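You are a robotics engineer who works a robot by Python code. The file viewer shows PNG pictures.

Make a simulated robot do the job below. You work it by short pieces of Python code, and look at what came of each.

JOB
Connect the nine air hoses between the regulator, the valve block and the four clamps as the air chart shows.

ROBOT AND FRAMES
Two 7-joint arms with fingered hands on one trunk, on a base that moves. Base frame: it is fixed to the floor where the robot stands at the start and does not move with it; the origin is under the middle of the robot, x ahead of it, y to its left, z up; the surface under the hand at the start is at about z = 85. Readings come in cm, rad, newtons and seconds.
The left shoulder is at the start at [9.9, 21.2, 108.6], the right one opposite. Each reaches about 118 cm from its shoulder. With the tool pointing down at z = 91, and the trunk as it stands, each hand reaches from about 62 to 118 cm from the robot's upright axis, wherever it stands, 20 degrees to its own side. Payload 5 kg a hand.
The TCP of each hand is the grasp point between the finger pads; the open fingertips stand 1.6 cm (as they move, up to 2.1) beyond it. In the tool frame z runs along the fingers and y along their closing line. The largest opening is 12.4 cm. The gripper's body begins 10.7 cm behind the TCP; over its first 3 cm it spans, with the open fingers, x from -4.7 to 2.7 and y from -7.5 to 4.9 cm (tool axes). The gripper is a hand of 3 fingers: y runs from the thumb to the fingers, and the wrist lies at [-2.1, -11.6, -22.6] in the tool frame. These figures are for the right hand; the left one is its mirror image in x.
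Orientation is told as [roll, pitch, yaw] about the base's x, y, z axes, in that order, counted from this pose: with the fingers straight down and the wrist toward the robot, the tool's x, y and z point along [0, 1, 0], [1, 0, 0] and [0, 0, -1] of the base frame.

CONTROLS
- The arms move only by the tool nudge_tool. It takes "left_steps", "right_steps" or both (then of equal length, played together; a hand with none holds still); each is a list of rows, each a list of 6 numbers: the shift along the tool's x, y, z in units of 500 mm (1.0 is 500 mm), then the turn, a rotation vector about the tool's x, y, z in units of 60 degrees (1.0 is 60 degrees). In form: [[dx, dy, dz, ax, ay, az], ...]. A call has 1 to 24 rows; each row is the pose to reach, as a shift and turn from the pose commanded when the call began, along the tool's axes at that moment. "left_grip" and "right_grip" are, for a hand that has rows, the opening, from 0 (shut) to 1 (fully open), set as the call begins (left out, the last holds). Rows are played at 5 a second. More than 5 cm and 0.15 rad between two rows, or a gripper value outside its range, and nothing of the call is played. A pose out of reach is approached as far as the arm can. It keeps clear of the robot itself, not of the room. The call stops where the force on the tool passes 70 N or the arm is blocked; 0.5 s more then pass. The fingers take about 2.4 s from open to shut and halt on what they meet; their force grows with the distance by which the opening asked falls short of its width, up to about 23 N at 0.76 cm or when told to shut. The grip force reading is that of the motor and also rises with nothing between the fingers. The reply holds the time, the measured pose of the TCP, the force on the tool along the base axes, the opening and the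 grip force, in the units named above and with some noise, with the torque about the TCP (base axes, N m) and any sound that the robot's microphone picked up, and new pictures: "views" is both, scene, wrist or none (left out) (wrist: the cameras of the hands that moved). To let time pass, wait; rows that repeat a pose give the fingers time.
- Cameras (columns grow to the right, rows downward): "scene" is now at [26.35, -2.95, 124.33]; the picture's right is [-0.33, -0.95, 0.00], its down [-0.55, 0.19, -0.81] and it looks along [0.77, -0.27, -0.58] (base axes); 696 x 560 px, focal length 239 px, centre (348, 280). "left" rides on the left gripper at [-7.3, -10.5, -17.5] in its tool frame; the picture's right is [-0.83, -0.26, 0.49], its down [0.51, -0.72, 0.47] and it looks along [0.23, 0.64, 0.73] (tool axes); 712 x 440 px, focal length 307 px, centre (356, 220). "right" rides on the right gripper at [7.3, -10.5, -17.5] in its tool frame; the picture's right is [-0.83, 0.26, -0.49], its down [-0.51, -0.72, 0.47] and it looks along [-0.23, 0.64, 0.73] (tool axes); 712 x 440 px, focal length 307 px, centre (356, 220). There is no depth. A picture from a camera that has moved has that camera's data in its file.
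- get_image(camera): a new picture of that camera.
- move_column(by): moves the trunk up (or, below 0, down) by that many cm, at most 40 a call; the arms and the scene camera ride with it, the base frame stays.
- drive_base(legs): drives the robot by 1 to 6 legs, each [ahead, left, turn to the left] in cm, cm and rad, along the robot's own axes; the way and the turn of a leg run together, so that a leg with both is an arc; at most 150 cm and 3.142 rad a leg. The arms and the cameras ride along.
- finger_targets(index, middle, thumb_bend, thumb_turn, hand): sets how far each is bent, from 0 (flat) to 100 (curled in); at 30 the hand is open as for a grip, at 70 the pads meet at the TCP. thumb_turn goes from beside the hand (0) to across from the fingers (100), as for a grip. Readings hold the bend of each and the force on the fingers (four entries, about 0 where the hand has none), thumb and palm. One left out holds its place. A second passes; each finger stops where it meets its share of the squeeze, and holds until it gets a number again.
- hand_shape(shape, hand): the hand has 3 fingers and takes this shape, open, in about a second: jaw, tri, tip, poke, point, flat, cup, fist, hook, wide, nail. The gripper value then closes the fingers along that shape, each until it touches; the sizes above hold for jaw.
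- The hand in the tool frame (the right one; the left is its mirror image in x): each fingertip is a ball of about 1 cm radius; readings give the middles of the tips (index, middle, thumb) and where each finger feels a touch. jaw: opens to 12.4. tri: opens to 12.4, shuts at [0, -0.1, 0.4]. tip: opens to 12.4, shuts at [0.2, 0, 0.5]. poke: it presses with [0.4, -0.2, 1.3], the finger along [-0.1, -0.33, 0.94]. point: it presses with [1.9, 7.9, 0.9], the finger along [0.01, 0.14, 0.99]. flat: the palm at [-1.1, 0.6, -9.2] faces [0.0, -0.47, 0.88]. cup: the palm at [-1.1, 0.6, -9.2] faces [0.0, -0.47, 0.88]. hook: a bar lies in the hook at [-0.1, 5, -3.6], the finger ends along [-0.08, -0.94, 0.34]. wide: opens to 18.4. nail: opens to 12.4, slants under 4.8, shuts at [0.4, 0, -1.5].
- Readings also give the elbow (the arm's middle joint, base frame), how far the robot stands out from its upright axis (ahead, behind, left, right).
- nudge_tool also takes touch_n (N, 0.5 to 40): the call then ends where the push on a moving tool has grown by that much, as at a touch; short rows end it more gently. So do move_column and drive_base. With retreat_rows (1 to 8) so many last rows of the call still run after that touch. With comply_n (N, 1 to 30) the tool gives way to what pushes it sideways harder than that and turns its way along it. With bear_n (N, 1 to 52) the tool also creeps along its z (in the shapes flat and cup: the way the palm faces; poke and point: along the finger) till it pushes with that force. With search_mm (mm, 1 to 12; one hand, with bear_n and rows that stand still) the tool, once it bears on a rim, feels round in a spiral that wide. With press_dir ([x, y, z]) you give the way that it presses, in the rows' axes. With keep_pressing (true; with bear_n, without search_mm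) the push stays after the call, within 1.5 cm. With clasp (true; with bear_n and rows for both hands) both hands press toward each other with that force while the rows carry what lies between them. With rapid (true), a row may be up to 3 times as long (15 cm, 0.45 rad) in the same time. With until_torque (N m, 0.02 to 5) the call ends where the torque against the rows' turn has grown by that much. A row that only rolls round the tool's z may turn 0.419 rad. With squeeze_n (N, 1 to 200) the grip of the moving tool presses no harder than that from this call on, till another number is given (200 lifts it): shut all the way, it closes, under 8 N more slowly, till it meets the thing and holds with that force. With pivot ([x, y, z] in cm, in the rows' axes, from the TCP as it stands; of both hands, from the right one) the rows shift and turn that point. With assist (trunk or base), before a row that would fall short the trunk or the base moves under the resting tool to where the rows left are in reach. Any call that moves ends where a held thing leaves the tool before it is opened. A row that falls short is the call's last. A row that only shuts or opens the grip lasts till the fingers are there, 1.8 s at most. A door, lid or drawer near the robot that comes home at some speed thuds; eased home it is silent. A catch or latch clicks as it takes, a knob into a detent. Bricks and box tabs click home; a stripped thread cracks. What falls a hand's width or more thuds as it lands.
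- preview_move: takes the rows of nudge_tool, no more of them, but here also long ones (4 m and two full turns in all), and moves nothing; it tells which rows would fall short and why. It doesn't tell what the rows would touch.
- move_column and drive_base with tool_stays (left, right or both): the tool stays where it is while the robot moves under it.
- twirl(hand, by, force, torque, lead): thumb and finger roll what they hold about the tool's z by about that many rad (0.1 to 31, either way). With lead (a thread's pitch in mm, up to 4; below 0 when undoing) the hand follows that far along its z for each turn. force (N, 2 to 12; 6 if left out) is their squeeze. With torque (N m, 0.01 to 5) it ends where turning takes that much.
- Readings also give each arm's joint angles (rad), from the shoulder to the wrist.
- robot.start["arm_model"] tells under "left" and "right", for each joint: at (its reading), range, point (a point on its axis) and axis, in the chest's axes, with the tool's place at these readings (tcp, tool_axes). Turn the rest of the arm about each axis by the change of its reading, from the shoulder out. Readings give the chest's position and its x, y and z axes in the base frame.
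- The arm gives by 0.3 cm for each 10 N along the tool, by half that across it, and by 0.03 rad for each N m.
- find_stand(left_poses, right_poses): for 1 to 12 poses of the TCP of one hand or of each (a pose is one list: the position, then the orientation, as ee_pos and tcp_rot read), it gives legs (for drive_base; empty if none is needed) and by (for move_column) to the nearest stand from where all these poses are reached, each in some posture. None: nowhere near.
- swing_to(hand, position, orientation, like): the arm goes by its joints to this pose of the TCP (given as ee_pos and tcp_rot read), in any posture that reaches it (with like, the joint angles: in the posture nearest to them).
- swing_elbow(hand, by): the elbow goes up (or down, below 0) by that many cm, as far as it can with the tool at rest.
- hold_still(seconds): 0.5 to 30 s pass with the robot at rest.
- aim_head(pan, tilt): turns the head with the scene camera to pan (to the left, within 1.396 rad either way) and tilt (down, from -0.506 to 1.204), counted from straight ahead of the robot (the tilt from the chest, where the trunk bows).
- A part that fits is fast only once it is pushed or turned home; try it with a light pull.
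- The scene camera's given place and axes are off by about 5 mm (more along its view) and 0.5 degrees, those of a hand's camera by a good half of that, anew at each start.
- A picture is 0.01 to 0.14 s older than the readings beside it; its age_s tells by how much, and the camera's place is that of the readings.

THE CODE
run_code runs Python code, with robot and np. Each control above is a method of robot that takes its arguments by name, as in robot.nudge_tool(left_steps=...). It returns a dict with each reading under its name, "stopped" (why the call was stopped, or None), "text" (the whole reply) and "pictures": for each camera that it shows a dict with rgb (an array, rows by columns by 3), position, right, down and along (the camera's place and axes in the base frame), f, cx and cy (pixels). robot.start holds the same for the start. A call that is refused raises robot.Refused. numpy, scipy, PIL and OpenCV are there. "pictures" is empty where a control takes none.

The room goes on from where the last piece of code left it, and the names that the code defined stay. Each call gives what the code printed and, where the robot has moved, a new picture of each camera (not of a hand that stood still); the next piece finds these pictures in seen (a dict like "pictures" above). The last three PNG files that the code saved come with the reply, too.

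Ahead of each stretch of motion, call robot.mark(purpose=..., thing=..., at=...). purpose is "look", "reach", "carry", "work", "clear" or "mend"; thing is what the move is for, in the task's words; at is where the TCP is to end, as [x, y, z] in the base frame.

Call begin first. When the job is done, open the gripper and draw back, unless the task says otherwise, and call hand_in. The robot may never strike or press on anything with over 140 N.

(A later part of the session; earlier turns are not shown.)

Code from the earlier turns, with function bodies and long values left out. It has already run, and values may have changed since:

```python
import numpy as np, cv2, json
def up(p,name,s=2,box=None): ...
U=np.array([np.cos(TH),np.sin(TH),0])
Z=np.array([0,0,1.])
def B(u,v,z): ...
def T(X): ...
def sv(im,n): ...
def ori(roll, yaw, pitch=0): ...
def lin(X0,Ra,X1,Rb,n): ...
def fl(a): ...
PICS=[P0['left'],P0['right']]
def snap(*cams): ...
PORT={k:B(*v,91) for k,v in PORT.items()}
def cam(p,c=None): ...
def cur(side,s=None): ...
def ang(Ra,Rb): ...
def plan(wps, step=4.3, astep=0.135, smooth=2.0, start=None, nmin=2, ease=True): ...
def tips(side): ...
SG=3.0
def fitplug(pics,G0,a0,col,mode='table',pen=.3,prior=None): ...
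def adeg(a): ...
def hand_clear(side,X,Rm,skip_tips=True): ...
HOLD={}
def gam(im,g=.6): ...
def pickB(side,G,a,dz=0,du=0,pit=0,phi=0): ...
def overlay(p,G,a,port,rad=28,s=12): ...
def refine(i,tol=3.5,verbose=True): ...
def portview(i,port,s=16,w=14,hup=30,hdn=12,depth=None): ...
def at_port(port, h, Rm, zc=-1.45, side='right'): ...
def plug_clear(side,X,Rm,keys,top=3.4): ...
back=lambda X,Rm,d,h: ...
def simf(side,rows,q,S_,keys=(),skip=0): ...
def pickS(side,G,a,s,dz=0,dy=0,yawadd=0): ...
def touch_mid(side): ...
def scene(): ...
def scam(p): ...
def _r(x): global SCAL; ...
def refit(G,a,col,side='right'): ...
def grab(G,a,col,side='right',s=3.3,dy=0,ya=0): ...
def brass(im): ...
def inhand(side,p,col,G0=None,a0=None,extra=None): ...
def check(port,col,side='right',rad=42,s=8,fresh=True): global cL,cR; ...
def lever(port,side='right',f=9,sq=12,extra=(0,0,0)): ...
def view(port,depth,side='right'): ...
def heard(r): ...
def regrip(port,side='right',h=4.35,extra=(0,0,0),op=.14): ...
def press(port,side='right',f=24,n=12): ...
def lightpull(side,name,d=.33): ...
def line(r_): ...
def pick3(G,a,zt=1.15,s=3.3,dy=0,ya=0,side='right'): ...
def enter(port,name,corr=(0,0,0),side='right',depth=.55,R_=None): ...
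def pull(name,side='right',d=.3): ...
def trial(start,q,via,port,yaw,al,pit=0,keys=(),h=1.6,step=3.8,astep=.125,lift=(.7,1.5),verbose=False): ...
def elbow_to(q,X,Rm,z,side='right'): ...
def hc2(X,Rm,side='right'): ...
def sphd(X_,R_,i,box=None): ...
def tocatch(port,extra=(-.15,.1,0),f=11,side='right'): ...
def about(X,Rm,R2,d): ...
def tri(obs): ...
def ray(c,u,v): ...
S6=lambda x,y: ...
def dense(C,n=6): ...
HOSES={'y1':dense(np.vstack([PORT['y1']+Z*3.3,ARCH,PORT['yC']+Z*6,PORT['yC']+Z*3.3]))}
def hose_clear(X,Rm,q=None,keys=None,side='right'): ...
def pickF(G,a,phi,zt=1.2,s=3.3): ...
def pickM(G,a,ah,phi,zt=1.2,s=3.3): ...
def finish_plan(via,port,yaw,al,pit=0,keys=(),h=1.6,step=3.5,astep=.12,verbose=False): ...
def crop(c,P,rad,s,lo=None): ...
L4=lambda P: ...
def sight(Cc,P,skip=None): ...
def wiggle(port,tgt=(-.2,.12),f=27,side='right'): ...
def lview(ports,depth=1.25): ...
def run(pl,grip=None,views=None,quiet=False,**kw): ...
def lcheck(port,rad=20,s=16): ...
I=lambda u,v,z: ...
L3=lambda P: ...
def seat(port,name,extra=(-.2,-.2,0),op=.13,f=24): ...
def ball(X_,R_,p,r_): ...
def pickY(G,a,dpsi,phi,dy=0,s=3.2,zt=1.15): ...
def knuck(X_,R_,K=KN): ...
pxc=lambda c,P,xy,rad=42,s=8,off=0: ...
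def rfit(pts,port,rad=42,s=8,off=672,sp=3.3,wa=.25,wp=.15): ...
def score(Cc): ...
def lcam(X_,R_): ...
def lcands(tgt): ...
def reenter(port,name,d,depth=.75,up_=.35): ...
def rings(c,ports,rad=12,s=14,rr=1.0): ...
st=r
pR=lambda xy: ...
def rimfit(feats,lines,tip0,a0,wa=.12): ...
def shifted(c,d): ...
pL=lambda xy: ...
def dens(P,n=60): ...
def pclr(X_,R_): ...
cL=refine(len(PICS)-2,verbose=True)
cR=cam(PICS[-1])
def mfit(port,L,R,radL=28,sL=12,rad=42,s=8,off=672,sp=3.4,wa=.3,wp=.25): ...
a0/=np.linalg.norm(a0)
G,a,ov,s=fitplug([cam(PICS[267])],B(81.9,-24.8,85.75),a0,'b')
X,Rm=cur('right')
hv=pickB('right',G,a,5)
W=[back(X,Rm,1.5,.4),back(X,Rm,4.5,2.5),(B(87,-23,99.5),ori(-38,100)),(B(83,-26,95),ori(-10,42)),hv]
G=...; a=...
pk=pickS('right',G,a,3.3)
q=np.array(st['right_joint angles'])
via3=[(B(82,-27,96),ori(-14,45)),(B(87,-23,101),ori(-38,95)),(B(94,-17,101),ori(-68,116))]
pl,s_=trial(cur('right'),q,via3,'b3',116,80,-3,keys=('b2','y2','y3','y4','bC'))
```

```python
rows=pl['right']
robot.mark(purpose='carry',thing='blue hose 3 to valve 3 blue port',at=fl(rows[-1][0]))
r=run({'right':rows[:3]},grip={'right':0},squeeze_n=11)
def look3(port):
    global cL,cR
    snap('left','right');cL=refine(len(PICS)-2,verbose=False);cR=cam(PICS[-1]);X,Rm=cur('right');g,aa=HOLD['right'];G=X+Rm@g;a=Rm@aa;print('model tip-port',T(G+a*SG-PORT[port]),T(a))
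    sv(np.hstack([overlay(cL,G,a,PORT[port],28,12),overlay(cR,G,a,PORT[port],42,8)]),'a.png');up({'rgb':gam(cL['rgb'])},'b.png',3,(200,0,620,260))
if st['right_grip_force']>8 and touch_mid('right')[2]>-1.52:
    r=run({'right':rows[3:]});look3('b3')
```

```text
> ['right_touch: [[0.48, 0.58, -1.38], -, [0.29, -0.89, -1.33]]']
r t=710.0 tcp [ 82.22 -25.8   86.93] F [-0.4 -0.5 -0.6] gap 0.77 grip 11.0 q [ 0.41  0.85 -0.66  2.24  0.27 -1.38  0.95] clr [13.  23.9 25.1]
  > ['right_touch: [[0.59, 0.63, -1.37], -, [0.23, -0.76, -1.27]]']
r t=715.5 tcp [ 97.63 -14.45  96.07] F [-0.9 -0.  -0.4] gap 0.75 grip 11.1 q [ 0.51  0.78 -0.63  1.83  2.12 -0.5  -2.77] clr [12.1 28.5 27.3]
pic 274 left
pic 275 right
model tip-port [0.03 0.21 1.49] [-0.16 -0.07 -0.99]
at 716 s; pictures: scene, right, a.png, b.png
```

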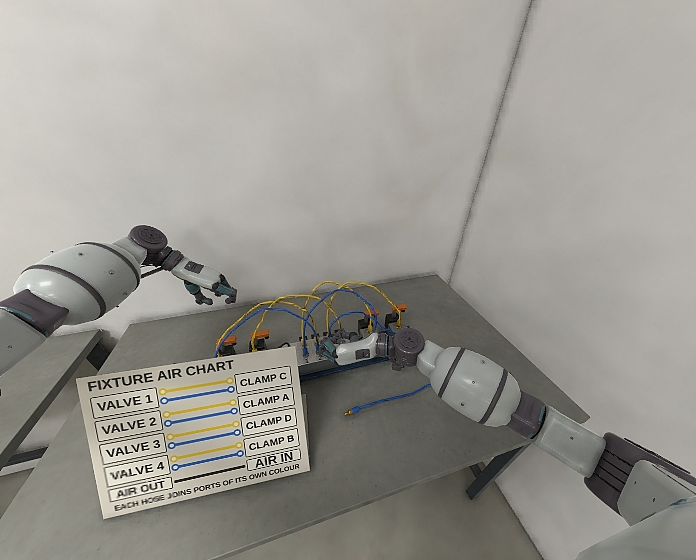

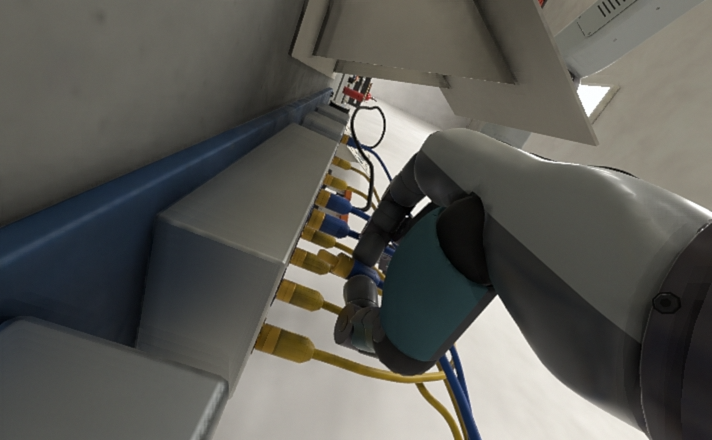

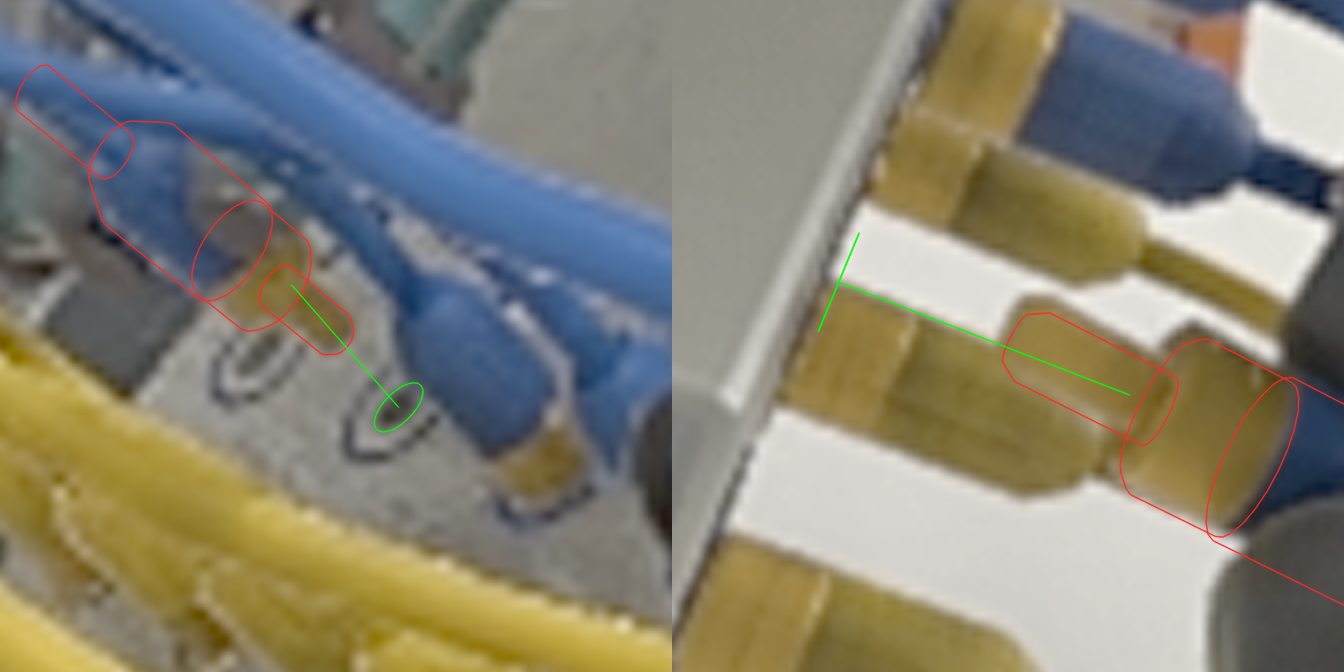

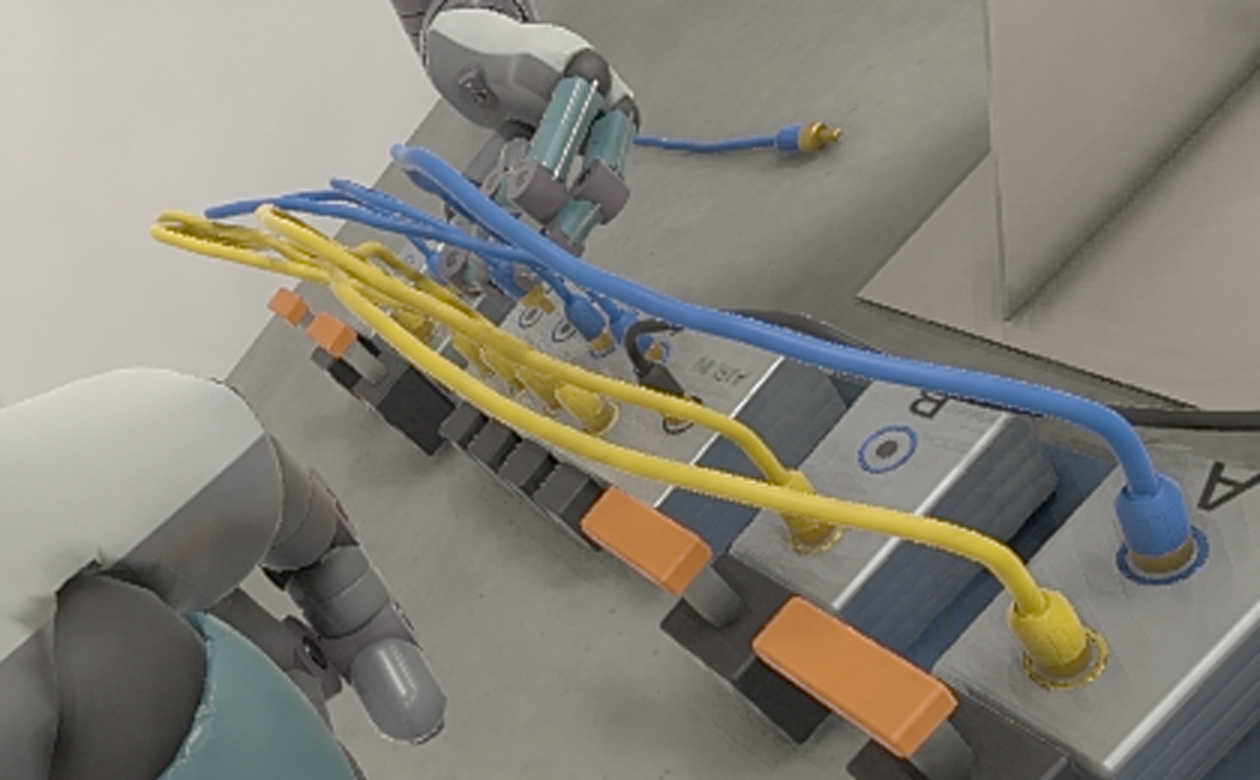

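```python
mfit('b3',[((335,334),0),((262,278),1.8),((112,150),4.5)],[((1016,326),0),((1150,392),1.3)])
R2=ori(-81,116,-4);g,aa=HOLD['right'];X2=at_port('b3',2.45,R2,-1.3)[0];print(hand_clear('right',X2,R2),sphd(X2,R2,17),plug_clear('right',X2,R2,('b2','y3','y4','bC')))
d=enter('b3','blue hose 3 into valve 3 blue port',corr=(.03,.0,0),depth=.7,R_=R2)
if d[2]>-.25: lcheck('b3')
else:
    tocatch('b3',extra=(-.25,-.08,0),f=11)
    snap('left');c=refine(len(PICS)-1,verbose=False);sv(portview(c,'b3',depth=.7),'b.png')
```

```text
cost 3.7 tool tip [ 3.79 -0.23 -1.03] a [ 1.   -0.03  0.02]
tip-port [-0.02  0.32  1.45] [-0.15 -0.04 -0.99]
(1.4, 9, 0) 2.0661757146461155 1.1701191848503902
STOPPED: stopped in row 7 (right hand): the force on the tool changed by as much as was asked; the commanded pose now lies on the row's line, as far along as the tool got
  > ['right_touch: [[0.53, 0.61, -1.35], -, [0.16, -0.8, -1.32]]']
r t=717.8 tcp [ 97.51 -14.94  94.28] F [-0.7  0.8  2.2] gap 0.74 grip 11.3 q [ 0.45  0.72 -0.55  1.79  2.1  -0.56 -2.8 ] clr [13.  28.9 29.3]
  tip-port [-0.12 -0.11 -0.36]
lever by [-0.36  0.02  0.  ]
  > ['right_mean force: [-0.29, 1.94, 6.25]', 'right_touch: [[0.58, 0.66, -1.31], -, [0.17, -0.76, -1.42]]']
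r t=719.5 tcp [ 97.08 -15.01  93.8 ] F [-0.9  3.1  8.1] gap 0.59 grip 17.4 q [ 0.43  0.71 -0.54  1.79  2.1  -0.57 -2.81] clr [12.9 28.9 29.5]
right tips [ 0.64  1.29 -1.43] [ 0.11 -1.41 -1.74] world [ 95.15 -14.49  93.49] [ 96.14 -17.04  93.87] ff [16.6, 0.0, 0.0, 0.0, 13.1, 0.0]
pinch-port [-0.33 -0.13  2.59] F [-0.89  3.1   8.1 ] acts at [ 95.75 -14.62  94.3 ] []
pic 276 left
at 720 s; pictures: scene, right, a.png, b.png
```

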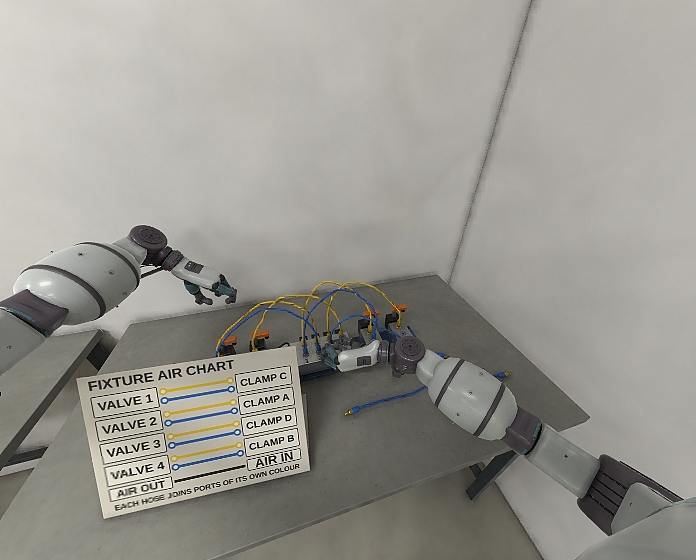

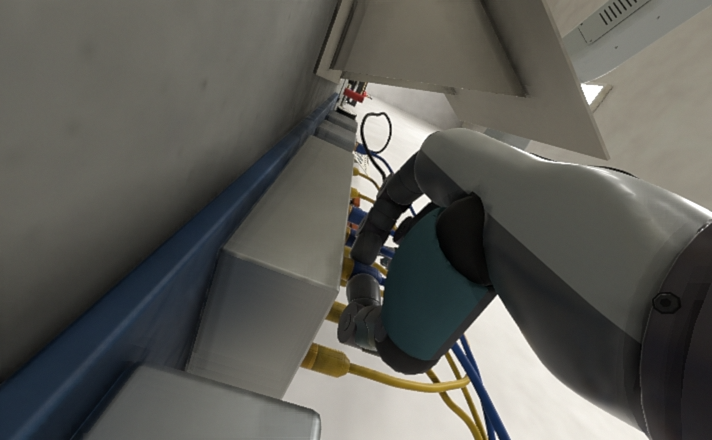

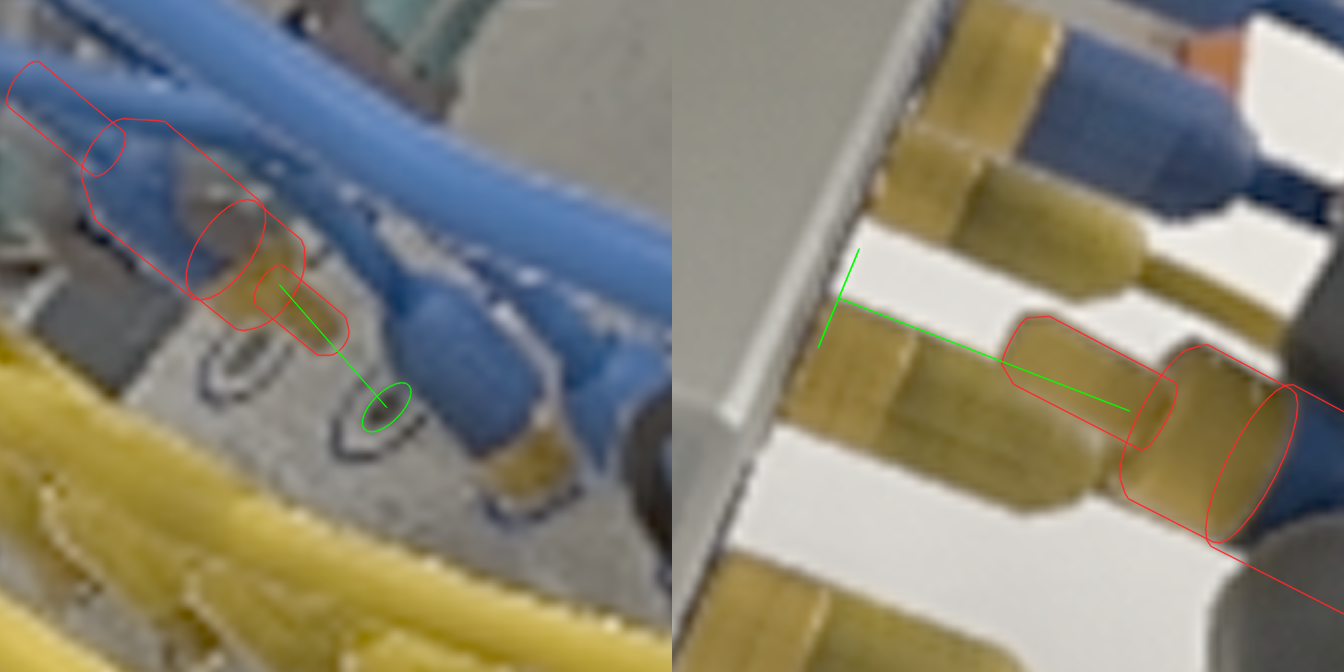

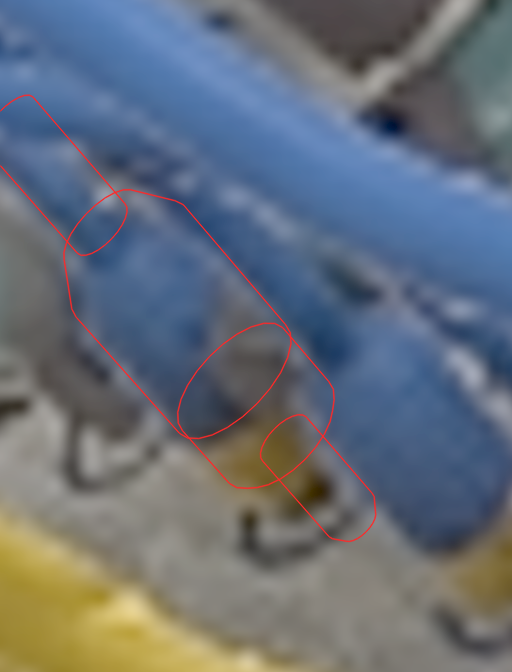

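```python
ok=seat('b3','blue hose 3 at valve 3',extra=(-.15,-.18,0),f=24)
c=lview(['b3','b2']);snap('right');sv(crop(cam(PICS[-1]),PORT['b3']+Z*1,60,6),'b.png');up(scene(),'c.png',5,(290,270,540,430))
```

```text
r t=721.0 tcp [ 97.01 -14.93  95.63] F [-0.5 -0.2  0.3] gap 1.61 grip 0.0 q [ 0.42  0.7  -0.5   1.82  2.02 -0.59 -2.73] clr [12.2 28.8 29.8]
  > ['right_mean force: [-2.04, 2.62, 23.35]', 'right_touch: [[0.91, 0.36, -1.25], -, [0.64, -0.53, -0.86]]', 'heard: snap']
r t=724.7 tcp [ 97.08 -14.89  94.88] F [-1.7  3.2 23.3] gap 0.0 grip 19.8 q [ 0.41  0.68 -0.48  1.8   2.03 -0.61 -2.76] clr [12.5 28.7 30.6]
right tips [ 0.58  0.88 -1.3 ] [-0.1  -1.08 -1.72] world [ 95.45 -14.67  94.57] [ 96.05 -16.61  95.17] ff [21.5, 0.0, 0.0, 0.0, 17.2, 0.1]
pinch-port [-0.11  0.09  3.22]
True F [-1.68  3.23 23.3 ] acts at [ 95.88 -15.14  94.3 ]
STOPPED: stopped in row 3 (right hand): the force on the tool changed by as much as was asked; the commanded pose now lies on the row's line, as far along as the tool got
  > ['right_touch: [[0.91, 0.05, -1.13], -, [0.9, -0.72, -1.33]]']
r t=727.0 tcp [ 97.25 -14.75  95.08] F [-2.6  1.7  0.2] gap 0.0 grip 20.1 q [ 0.41  0.68 -0.48  1.81  2.02 -0.61 -2.74] clr [12.3 28.6 30.6]
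pull [] None
pic 277 left
pic 278 right
at 727 s; pictures: scene, right, a.png, b.png, c.png
```

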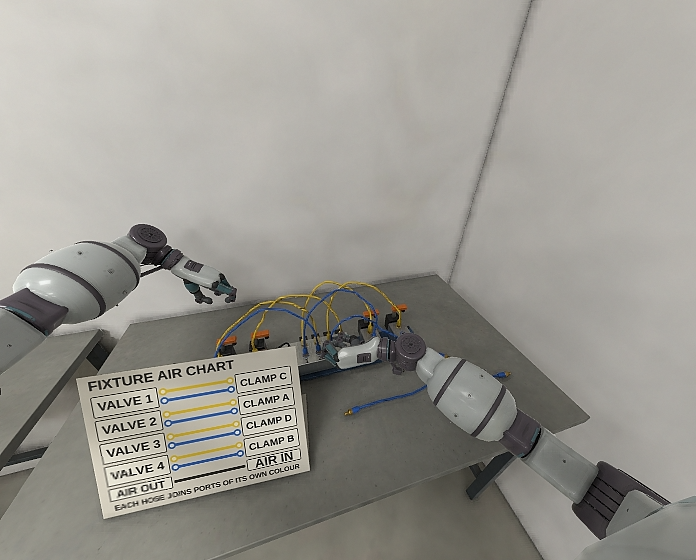

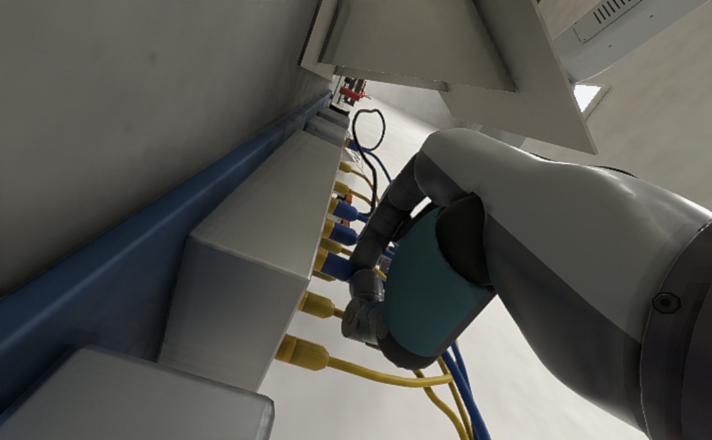

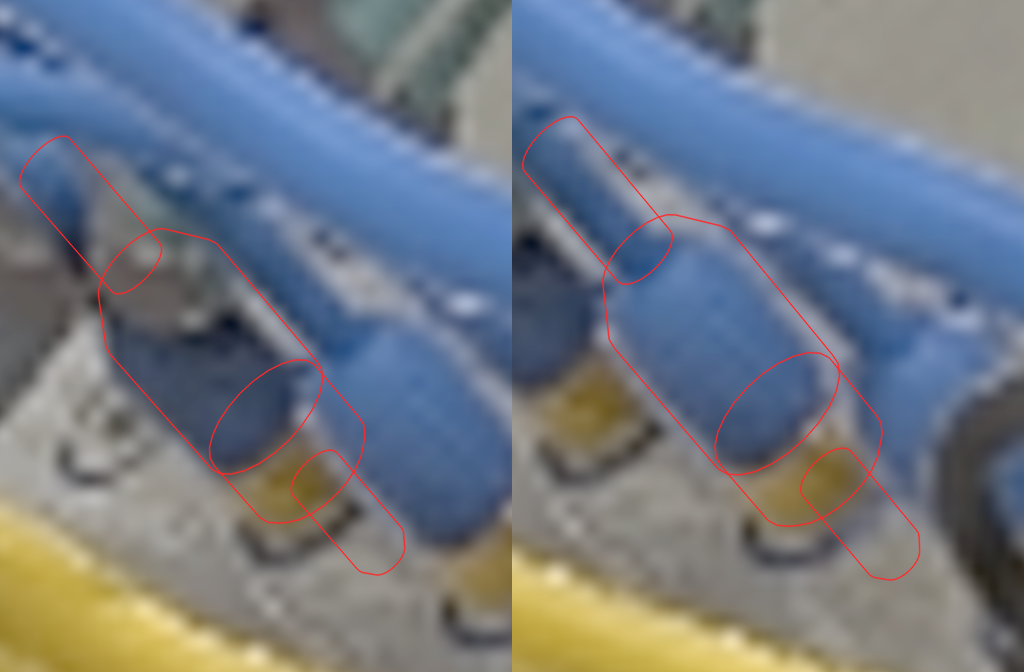

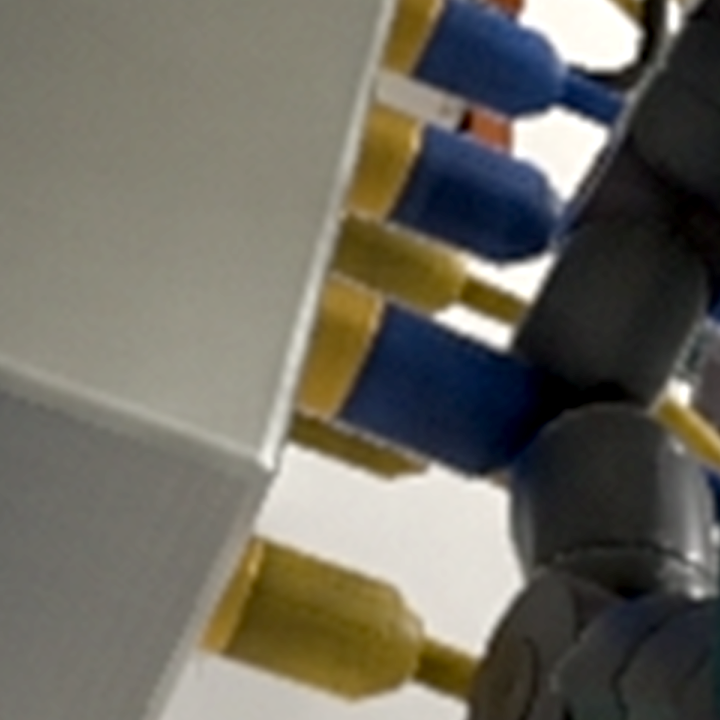

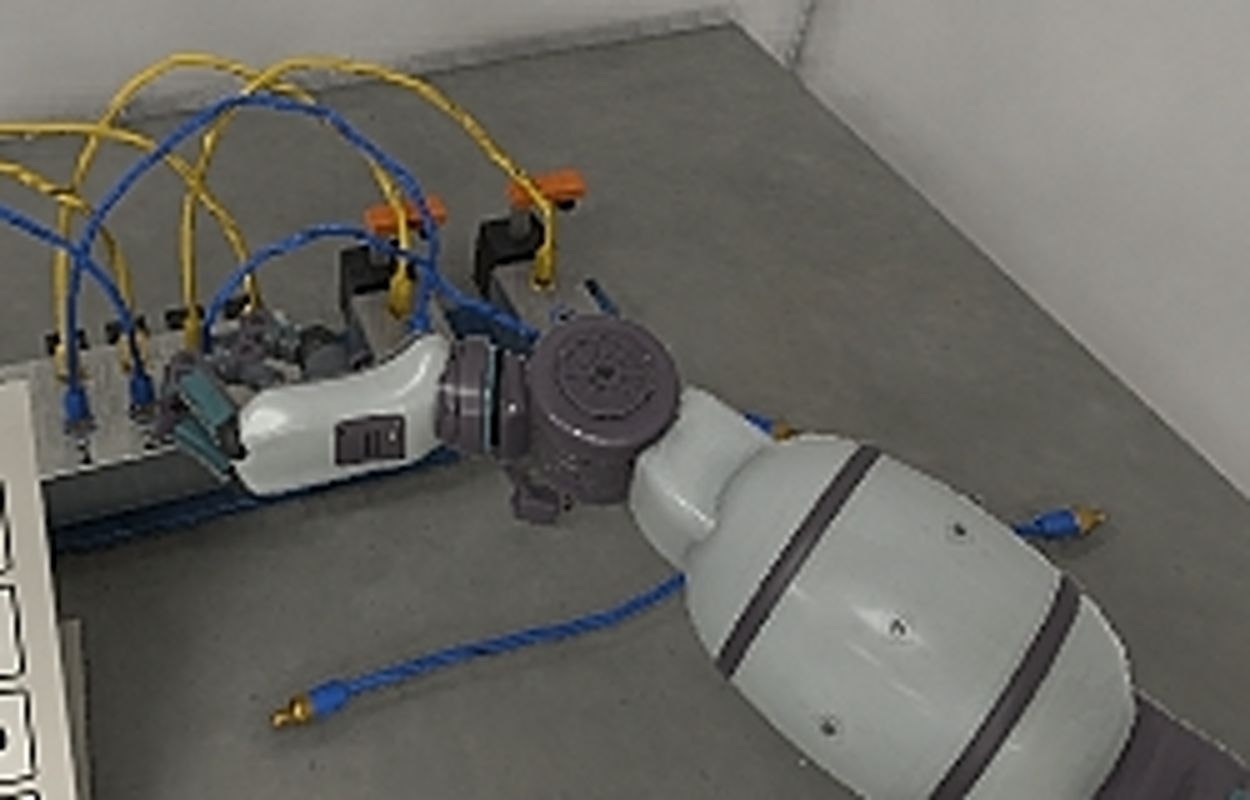

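```python
sc=scam(scene())
def onz(c,px,z):
    d=c['along']+c['right']*(px[0]-c['cx'])/c['f']+c['down']*(px[1]-c['cy'])/c['f'];return c['position']+d*(z-c['position'][2])/d[2]
print(T(onz(sc,(290+760/5-.4,270+421/5-.4),86.05)),T(onz(sc,(290+530/5,270+333/5),92.5)))
G=onz(sc,(290+760/5-.4,270+421/5-.4),86.05);a=B(-.45,-.85,-.27);a/=np.linalg.norm(a)
X,Rm=cur('right');q=np.array(st['right_joint angles'])
for phi in(0,10,15):
    pk=pickY(G,a,0,phi,0,3.3,1.22);hv=(pk[0]-pk[1][:,2]*5,pk[1])
    W=[back(X,Rm,1.5,.4),back(X,Rm,4.5,2),(B(87,-28,99),ori(-60,125)),(B(85,-44,98),ori(-35,142)),hv]
    pl=plan({'right':W},step=3.8,astep=.125);s_=simf('right',pl['right']+[pk],q,st,('b2','y3','y4','bC','yD'),skip=2);print(phi,s_,min(hose_clear(*x,keys=('b1','y1','y3','y4')) for x in pl['right'][1:]+[pk]))
```

```text
[ 88.48 -52.98  86.05] [ 94.6  -37.67  92.5 ]
0 {'q': array([ 0.9 ,  0.95, -0.8 ,  1.25,  1.7 , -1.83, -2.58]), 'mg': np.float64(0.13), 'cl': array([12.5, 32.5, 16.1]), 'dq': np.float64(0.15), 'bad': 0, 'hb': 1.6, 'pc': np.float64(6.5), 'n': 16, 'elb': array([ 54., -64., 115.])} (5.3, 8)
10 {'q': array([ 0.81,  1.02, -0.73,  1.41,  1.63, -1.67, -2.51]), 'mg': np.float64(0.27), 'cl': array([12.5, 32.4, 16.1]), 'dq': np.float64(0.15), 'bad': 0, 'hb': 1.1, 'pc': np.float64(6.5), 'n': 16, 'elb': array([ 50., -66., 115.])} (5.3, 8)
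15 {'q': array([ 0.77,  1.05, -0.71,  1.48,  1.59, -1.58, -2.48]), 'mg': np.float64(0.27), 'cl': array([12.5, 32.5, 16.1]), 'dq': np.float64(0.15), 'bad': 0, 'hb': 0.8, 'pc': np.float64(6.5), 'n': 16, 'elb': array([ 48., -66., 116.])} (5.3, 8)
at 727 s; pictures: none, as the robot has not moved
```

```python
pk=pickY(G,a,0,5,0,3.3,1.22);hv=(pk[0]-pk[1][:,2]*5.5,pk[1])
W=[back(X,Rm,1.5,.4),back(X,Rm,4.5,2),(B(86.5,-28,99),ori(-60,125)),(B(85,-44,98),ori(-35,142)),hv]
pl=plan({'right':W},step=3.8,astep=.125)
robot.mark(purpose='clear',thing='blue hose 3 at valve 3',at=fl(W[1][0]))
r=run({'right':[(X,Rm)]*2+pl['right'][:3]},grip={'right':.14},quiet=True)
robot.mark(purpose='reach',thing='blue hose 3, free plug',at=fl(pk[0]))
n=len(pl['right']);r=run({'right':pl['right'][3:n-5]},grip={'right':.17});p=scene();sc=scam(p);snap('right');cR1=cam(PICS[-1]);up(p,'c.png',5,(290,270,540,430))
r=run({'right':pl['right'][n-5:]});snap('right');cR2=cam(PICS[-1]);up(cR1,'b.png',1)
```

```text
r t=731.1 tcp [ 85.19 -42.05  98.2 ] F [ 0.3  0.7 -1.1] gap 1.96 grip 0.1 q [ 0.62  1.18 -0.52  1.72  2.09 -1.45 -2.42] clr [34.4 51.4 15.9]
pic 279 right
r t=732.6 tcp [ 87.87 -53.27  90.37] F [-0.2  0.5 -0.2] gap 1.96 grip 0.1 q [ 0.87  1.04 -0.73  1.41  1.72 -1.8  -2.48] clr [44.6 51.9 18.6]
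pic 280 right
at 733 s; pictures: scene, right, c.png, b.png
```

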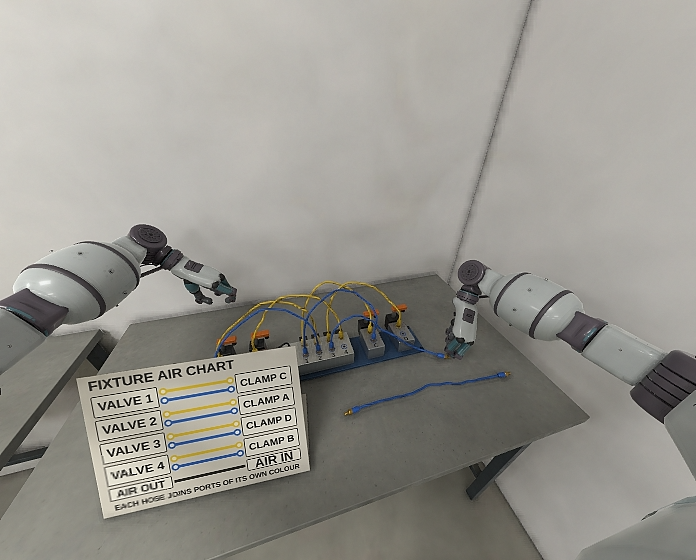

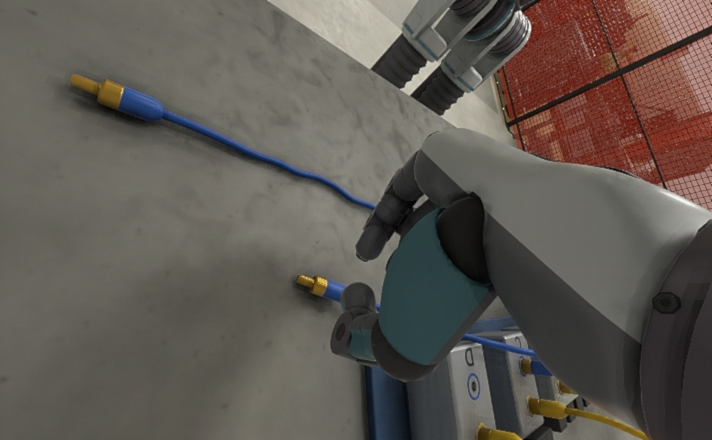

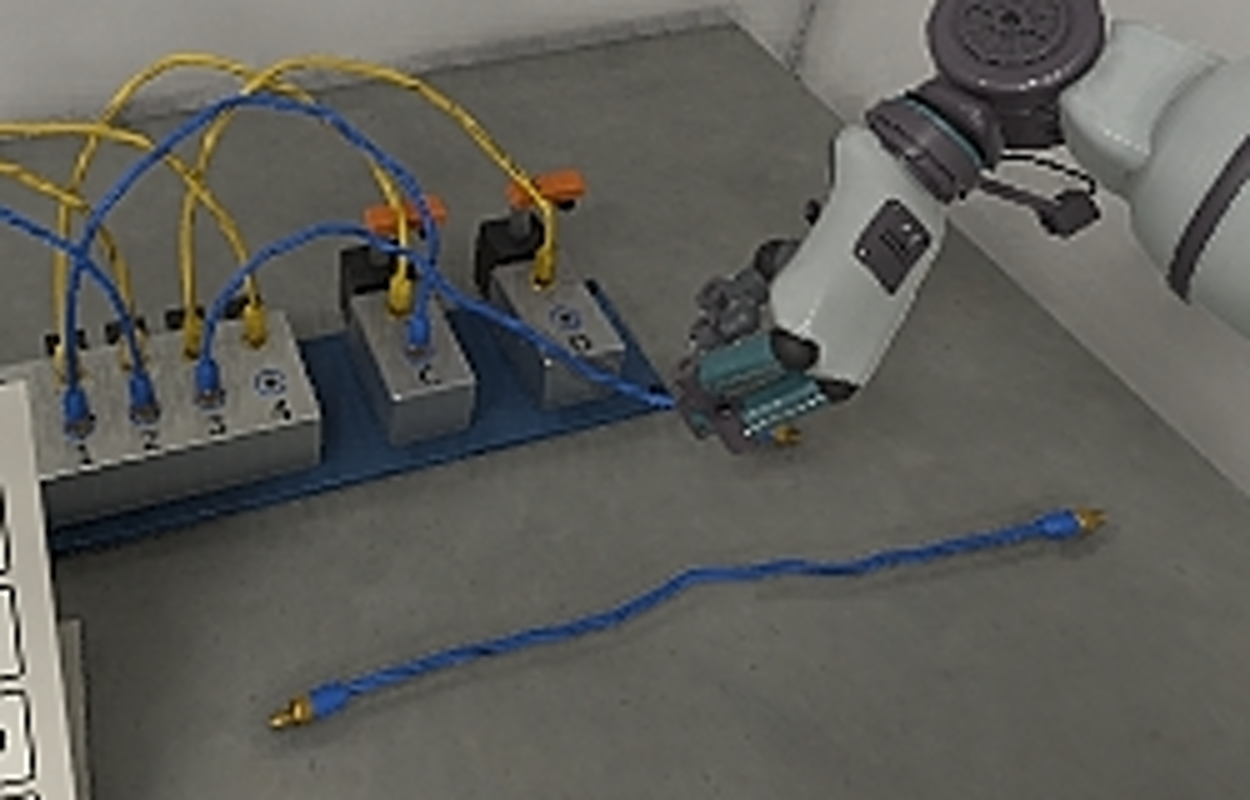

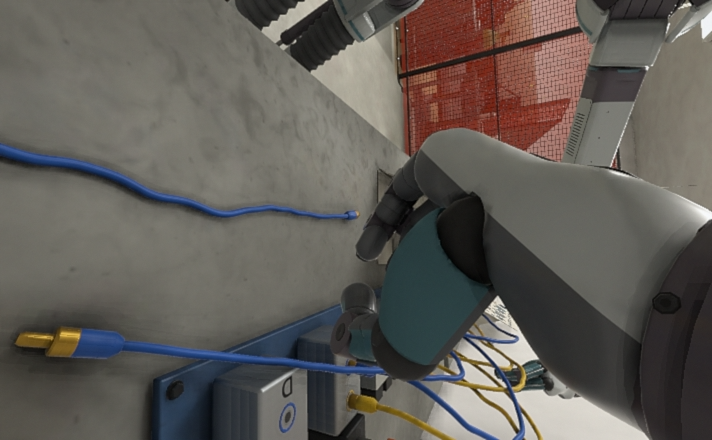

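```python
tp,e1=tri([(cR1,16,340),(cR2,297,279)]);print(T(tp),e1)
a0=B(-.36,-.9,-.25);a0/=np.linalg.norm(a0);G0=tp-a0*SG
G,a,ov,s=fitplug([cR2,cR1],G0,a0,'b',mode='free',prior=lambda G_,a_:3*((G_+a_*SG)[2]-85.25)**2);print(T(G),T(a),T(G+a*SG),adeg(a));sv(ov,'a.png')
X,Rm=cur('right');q=np.array(st['right_joint angles'])
for phi in(0,5):
    pk=pickY(G,a,0,phi,0,3.3,1.22);s2=simf('right',lin(X,Rm,*pk,4),q,st);print(phi,T(pk[0]),hand_clear('right',*pk),s2,ang(Rm,pk[1]))
```

```text
[ 86.97 -55.13  85.4 ] [array([0.04, 0.02]), array([-0.02, -0.01])]
[ 87.82 -52.33  85.97] [-0.31 -0.92 -0.22] [ 86.89 -55.1   85.3 ] -108.50509764381313
0 [ 87.98 -51.36  84.94] (1.6, 1, 16) {'q': array([ 0.95,  0.94, -0.87,  1.27,  1.64, -1.9 , -2.65]), 'mg': np.float64(0.11), 'cl': array([44.4, 48.6, 19.3]), 'dq': np.float64(0.04), 'bad': 0, 'hb': 1.6, 'pc': 9, 'n': 4, 'elb': array([ 55., -63., 115.])} 0.20869357635802002
5 [ 88.08 -51.39  84.94] (1.3, 1, 16) {'q': array([ 0.91,  0.97, -0.85,  1.35,  1.62, -1.81, -2.62]), 'mg': np.float64(0.19), 'cl': array([44. , 48.7, 19.1]), 'dq': np.float64(0.04), 'bad': 0, 'hb': 1.3, 'pc': 9, 'n': 4, 'elb': array([ 53., -64., 115.])} 0.16978392570412643
at 733 s; pictures: a.png
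```

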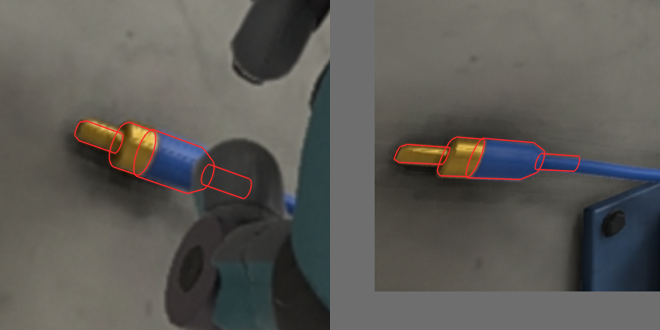

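```python
pk=pickY(G,a,0,4,0,3.3,1.25);zt=pk[1][:,2]
pl=plan({'right':[(pk[0]-zt*2.6,pk[1])]},step=2.5,astep=.11,smooth=1.)
r=run({'right':pl['right']},quiet=True)
r=run({'right':[(pk[0]-zt*d,pk[1]) for d in(1.4,.6,.25,0)]},touch_n=3);X,Rm=cur('right');print(Rm.T@(G-X))
r=run({'right':[cur('right')]*5},grip={'right':0},squeeze_n=6);tips('right')
snap('right');g,aa,_=inhand('right',PICS[-1],'b');X,Rm=cur('right');sv(overlay(cam(PICS[-1]),X+Rm@g,Rm@aa,PORT['bD'],42,8),'a.png')
HOLD['right']=(np.array([g[0]-.05,-.2,-1.1]),np.array([1,-.05,0.0])/np.linalg.norm([1,-.05,.0]));q=np.array(st['right_joint angles'])
viaD=[(B(87.5,-50,95),ori(-35,150)),(B(90,-46,102),ori(-68,115)),(B(96,-42,102),ori(-80,80))]
for yaw in(66,80,100):
    pl,s_=trial(cur('right'),q,viaD if yaw<90 else viaD[:2]+[(B(96,-41,102),ori(-80,102))],'bD',yaw,81,0,keys=('bC','yC','yD'));print('  ',min(hose_clear(*x,keys=('b1','y1','y3')) for x in pl['right']),sphd(pl['right'][-1][0]-Z*2.4,pl['right'][-1][1],17),sphd(pl['right'][-1][0]-Z*2.4,pl['right'][-1][1],9))
```

```text
r t=735.3 tcp [ 88.24 -51.3   85.09] F [-0.2 -0.3  0.3] gap 1.96 grip 0.2 q [ 0.9   0.95 -0.81  1.34  1.59 -1.85 -2.63] clr [43.9 48.3 21.5]
[ 0.89 -0.   -1.11]
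  > ['right_mean force: [0.3, -0.16, 0.16]', 'right_touch: [[0.52, 0.68, -1.29], -, [0.28, -0.81, -1.42]]']
r t=737.0 tcp [ 88.24 -51.3   85.08] F [ 0.7  0.5 -0.1] gap 1.0 grip 6.0 q [ 0.9   0.95 -0.81  1.34  1.59 -1.85 -2.63] clr [43.9 48.3 21.5]
right tips [ 0.52  1.4  -1.51] [ 0.33 -1.61 -1.71] world [ 86.55 -51.61  86.33] [ 89.42 -52.45  86.79] ff [4.3, 0.1, 0.0, 0.0, 4.3, 0.0]
pic 281 right
inhand G [ 1.14 -0.15 -1.5 ] a [ 1.   -0.05 -0.05] tip [ 4.14 -0.32 -1.64] touch [ 0.4  -0.07 -1.35] cost 2.17
{'q': array([ 0.43,  1.14, -0.77,  2.  ,  2.33,  0.49, -2.75]), 'mg': np.float64(0.13), 'cl': array([29.2, 37.5, 12.7]), 'dq': np.float64(0.27), 'bad': 0, 'hb': 4.2, 'pc': np.float64(2.0), 'n': 23, 'elb': array([ 40., -69., 115.])} | seated hb 1.8 pc 1.6 cl [29.4 37.4 17.2] hchart 29.2
   (2.1, 0) 3.150777604100378 2.040764252814094
{'q': array([ 0.17,  1.03, -0.36,  1.92,  2.07,  0.01, -2.62]), 'mg': np.float64(0.13), 'cl': array([30.3, 42.2, 12.7]), 'dq': np.float64(0.2), 'bad': 0, 'hb': 4.2, 'pc': np.float64(2.4), 'n': 22, 'elb': array([ 35., -66., 110.])} | seated hb 1.8 pc 2.0 cl [31.  41.9 20.4] hchart 30.3
   (2.6, 0) 3.150777604100378 2.0716878533527545
{'q': array([ 0.17,  0.84, -0.09,  1.75,  2.17, -0.64, -2.85]), 'mg': np.float64(0.12), 'cl': array([32.1, 47.6, 12.7]), 'dq': np.float64(0.14), 'bad': 0, 'hb': 4.2, 'pc': np.float64(2.7), 'n': 19, 'elb': array([ 35., -62., 104.])} | seated hb 1.8 pc 2.2 cl [32.6 46.7 25.2] hchart 32.1
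   (3.0, 8) 3.150777604100378 2.184245161367785
at 737 s; pictures: scene, right, a.png
```

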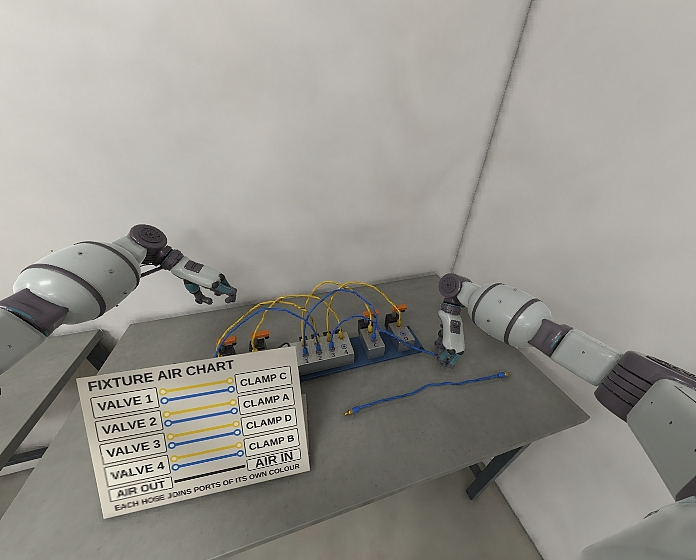

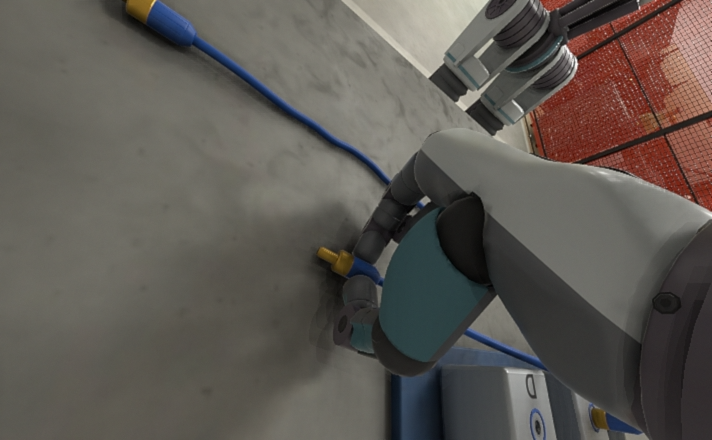

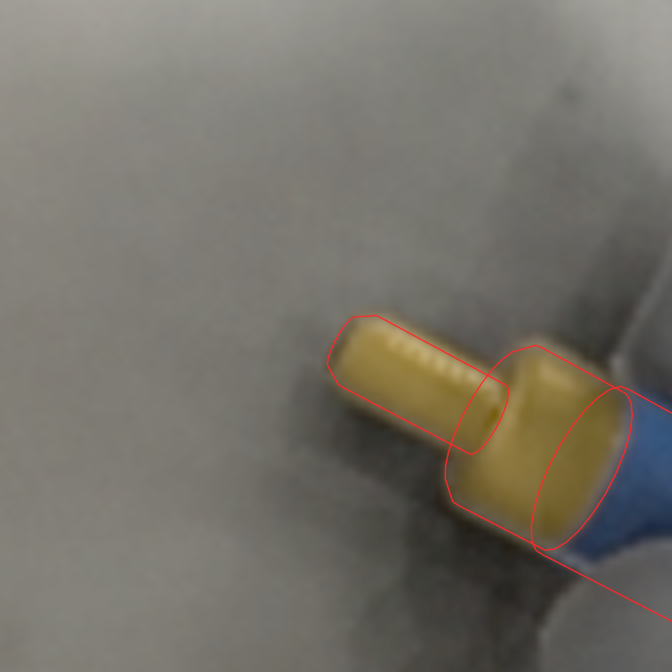

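```python
viaD=[(B(87.5,-50,95),ori(-35,150)),(B(90,-46,102),ori(-68,120)),(B(96,-41.5,102),ori(-80,100))]
pl,s_=trial(cur('right'),q,viaD,'bD',95,81,-2,keys=('bC','yC','yD'));rows=pl['right']
robot.mark(purpose='carry',thing='blue hose 3 to clamp D blue port',at=fl(rows[-1][0]))
r=run({'right':rows[:3]},grip={'right':0},squeeze_n=11)
if st['right_grip_force']>8 and touch_mid('right')[2]>-1.52 and not s_['bad']:
    r=run({'right':rows[3:]});look3('bD');up(scene(),'c.png',5,(290,270,540,430))
```

```text
{'q': array([ 0.13,  0.82, -0.07,  1.79,  2.12, -0.55, -2.79]), 'mg': np.float64(0.12), 'cl': array([31.9, 46.6, 13.1]), 'dq': np.float64(0.13), 'bad': 0, 'hb': 4.3, 'pc': np.float64(2.8), 'n': 20, 'elb': array([ 34., -61., 103.])} | seated hb 1.9 pc 2.3 cl [32.3 45.7 26.1] hchart 32.0
  > ['right_touch: [[0.51, 0.78, -1.25], -, [0.33, -0.82, -1.51]]']
r t=738.1 tcp [ 88.23 -51.41  87.42] F [ 0.3 -0.7  0. ] gap 0.92 grip 10.7 q [ 0.93  0.97 -0.82  1.37  1.62 -1.87 -2.6 ] clr [43.7 48.5 20.9]
  > ['right_touch: [[0.51, 0.71, -1.29], -, [0.31, -0.84, -1.46]]']
r t=741.9 tcp [ 98.24 -40.55  96.46] F [-0.9 -0.1  0.1] gap 0.86 grip 10.4 q [ 0.13  0.77 -0.03  1.79  2.05 -0.59 -2.74] clr [31.9 46.  26.4]
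pic 282 left
pic 283 right
model tip-port [0.05 0.17 1.53] [-0.16 -0.02 -0.99]
at 742 s; pictures: scene, right, a.png, b.png, c.png
```

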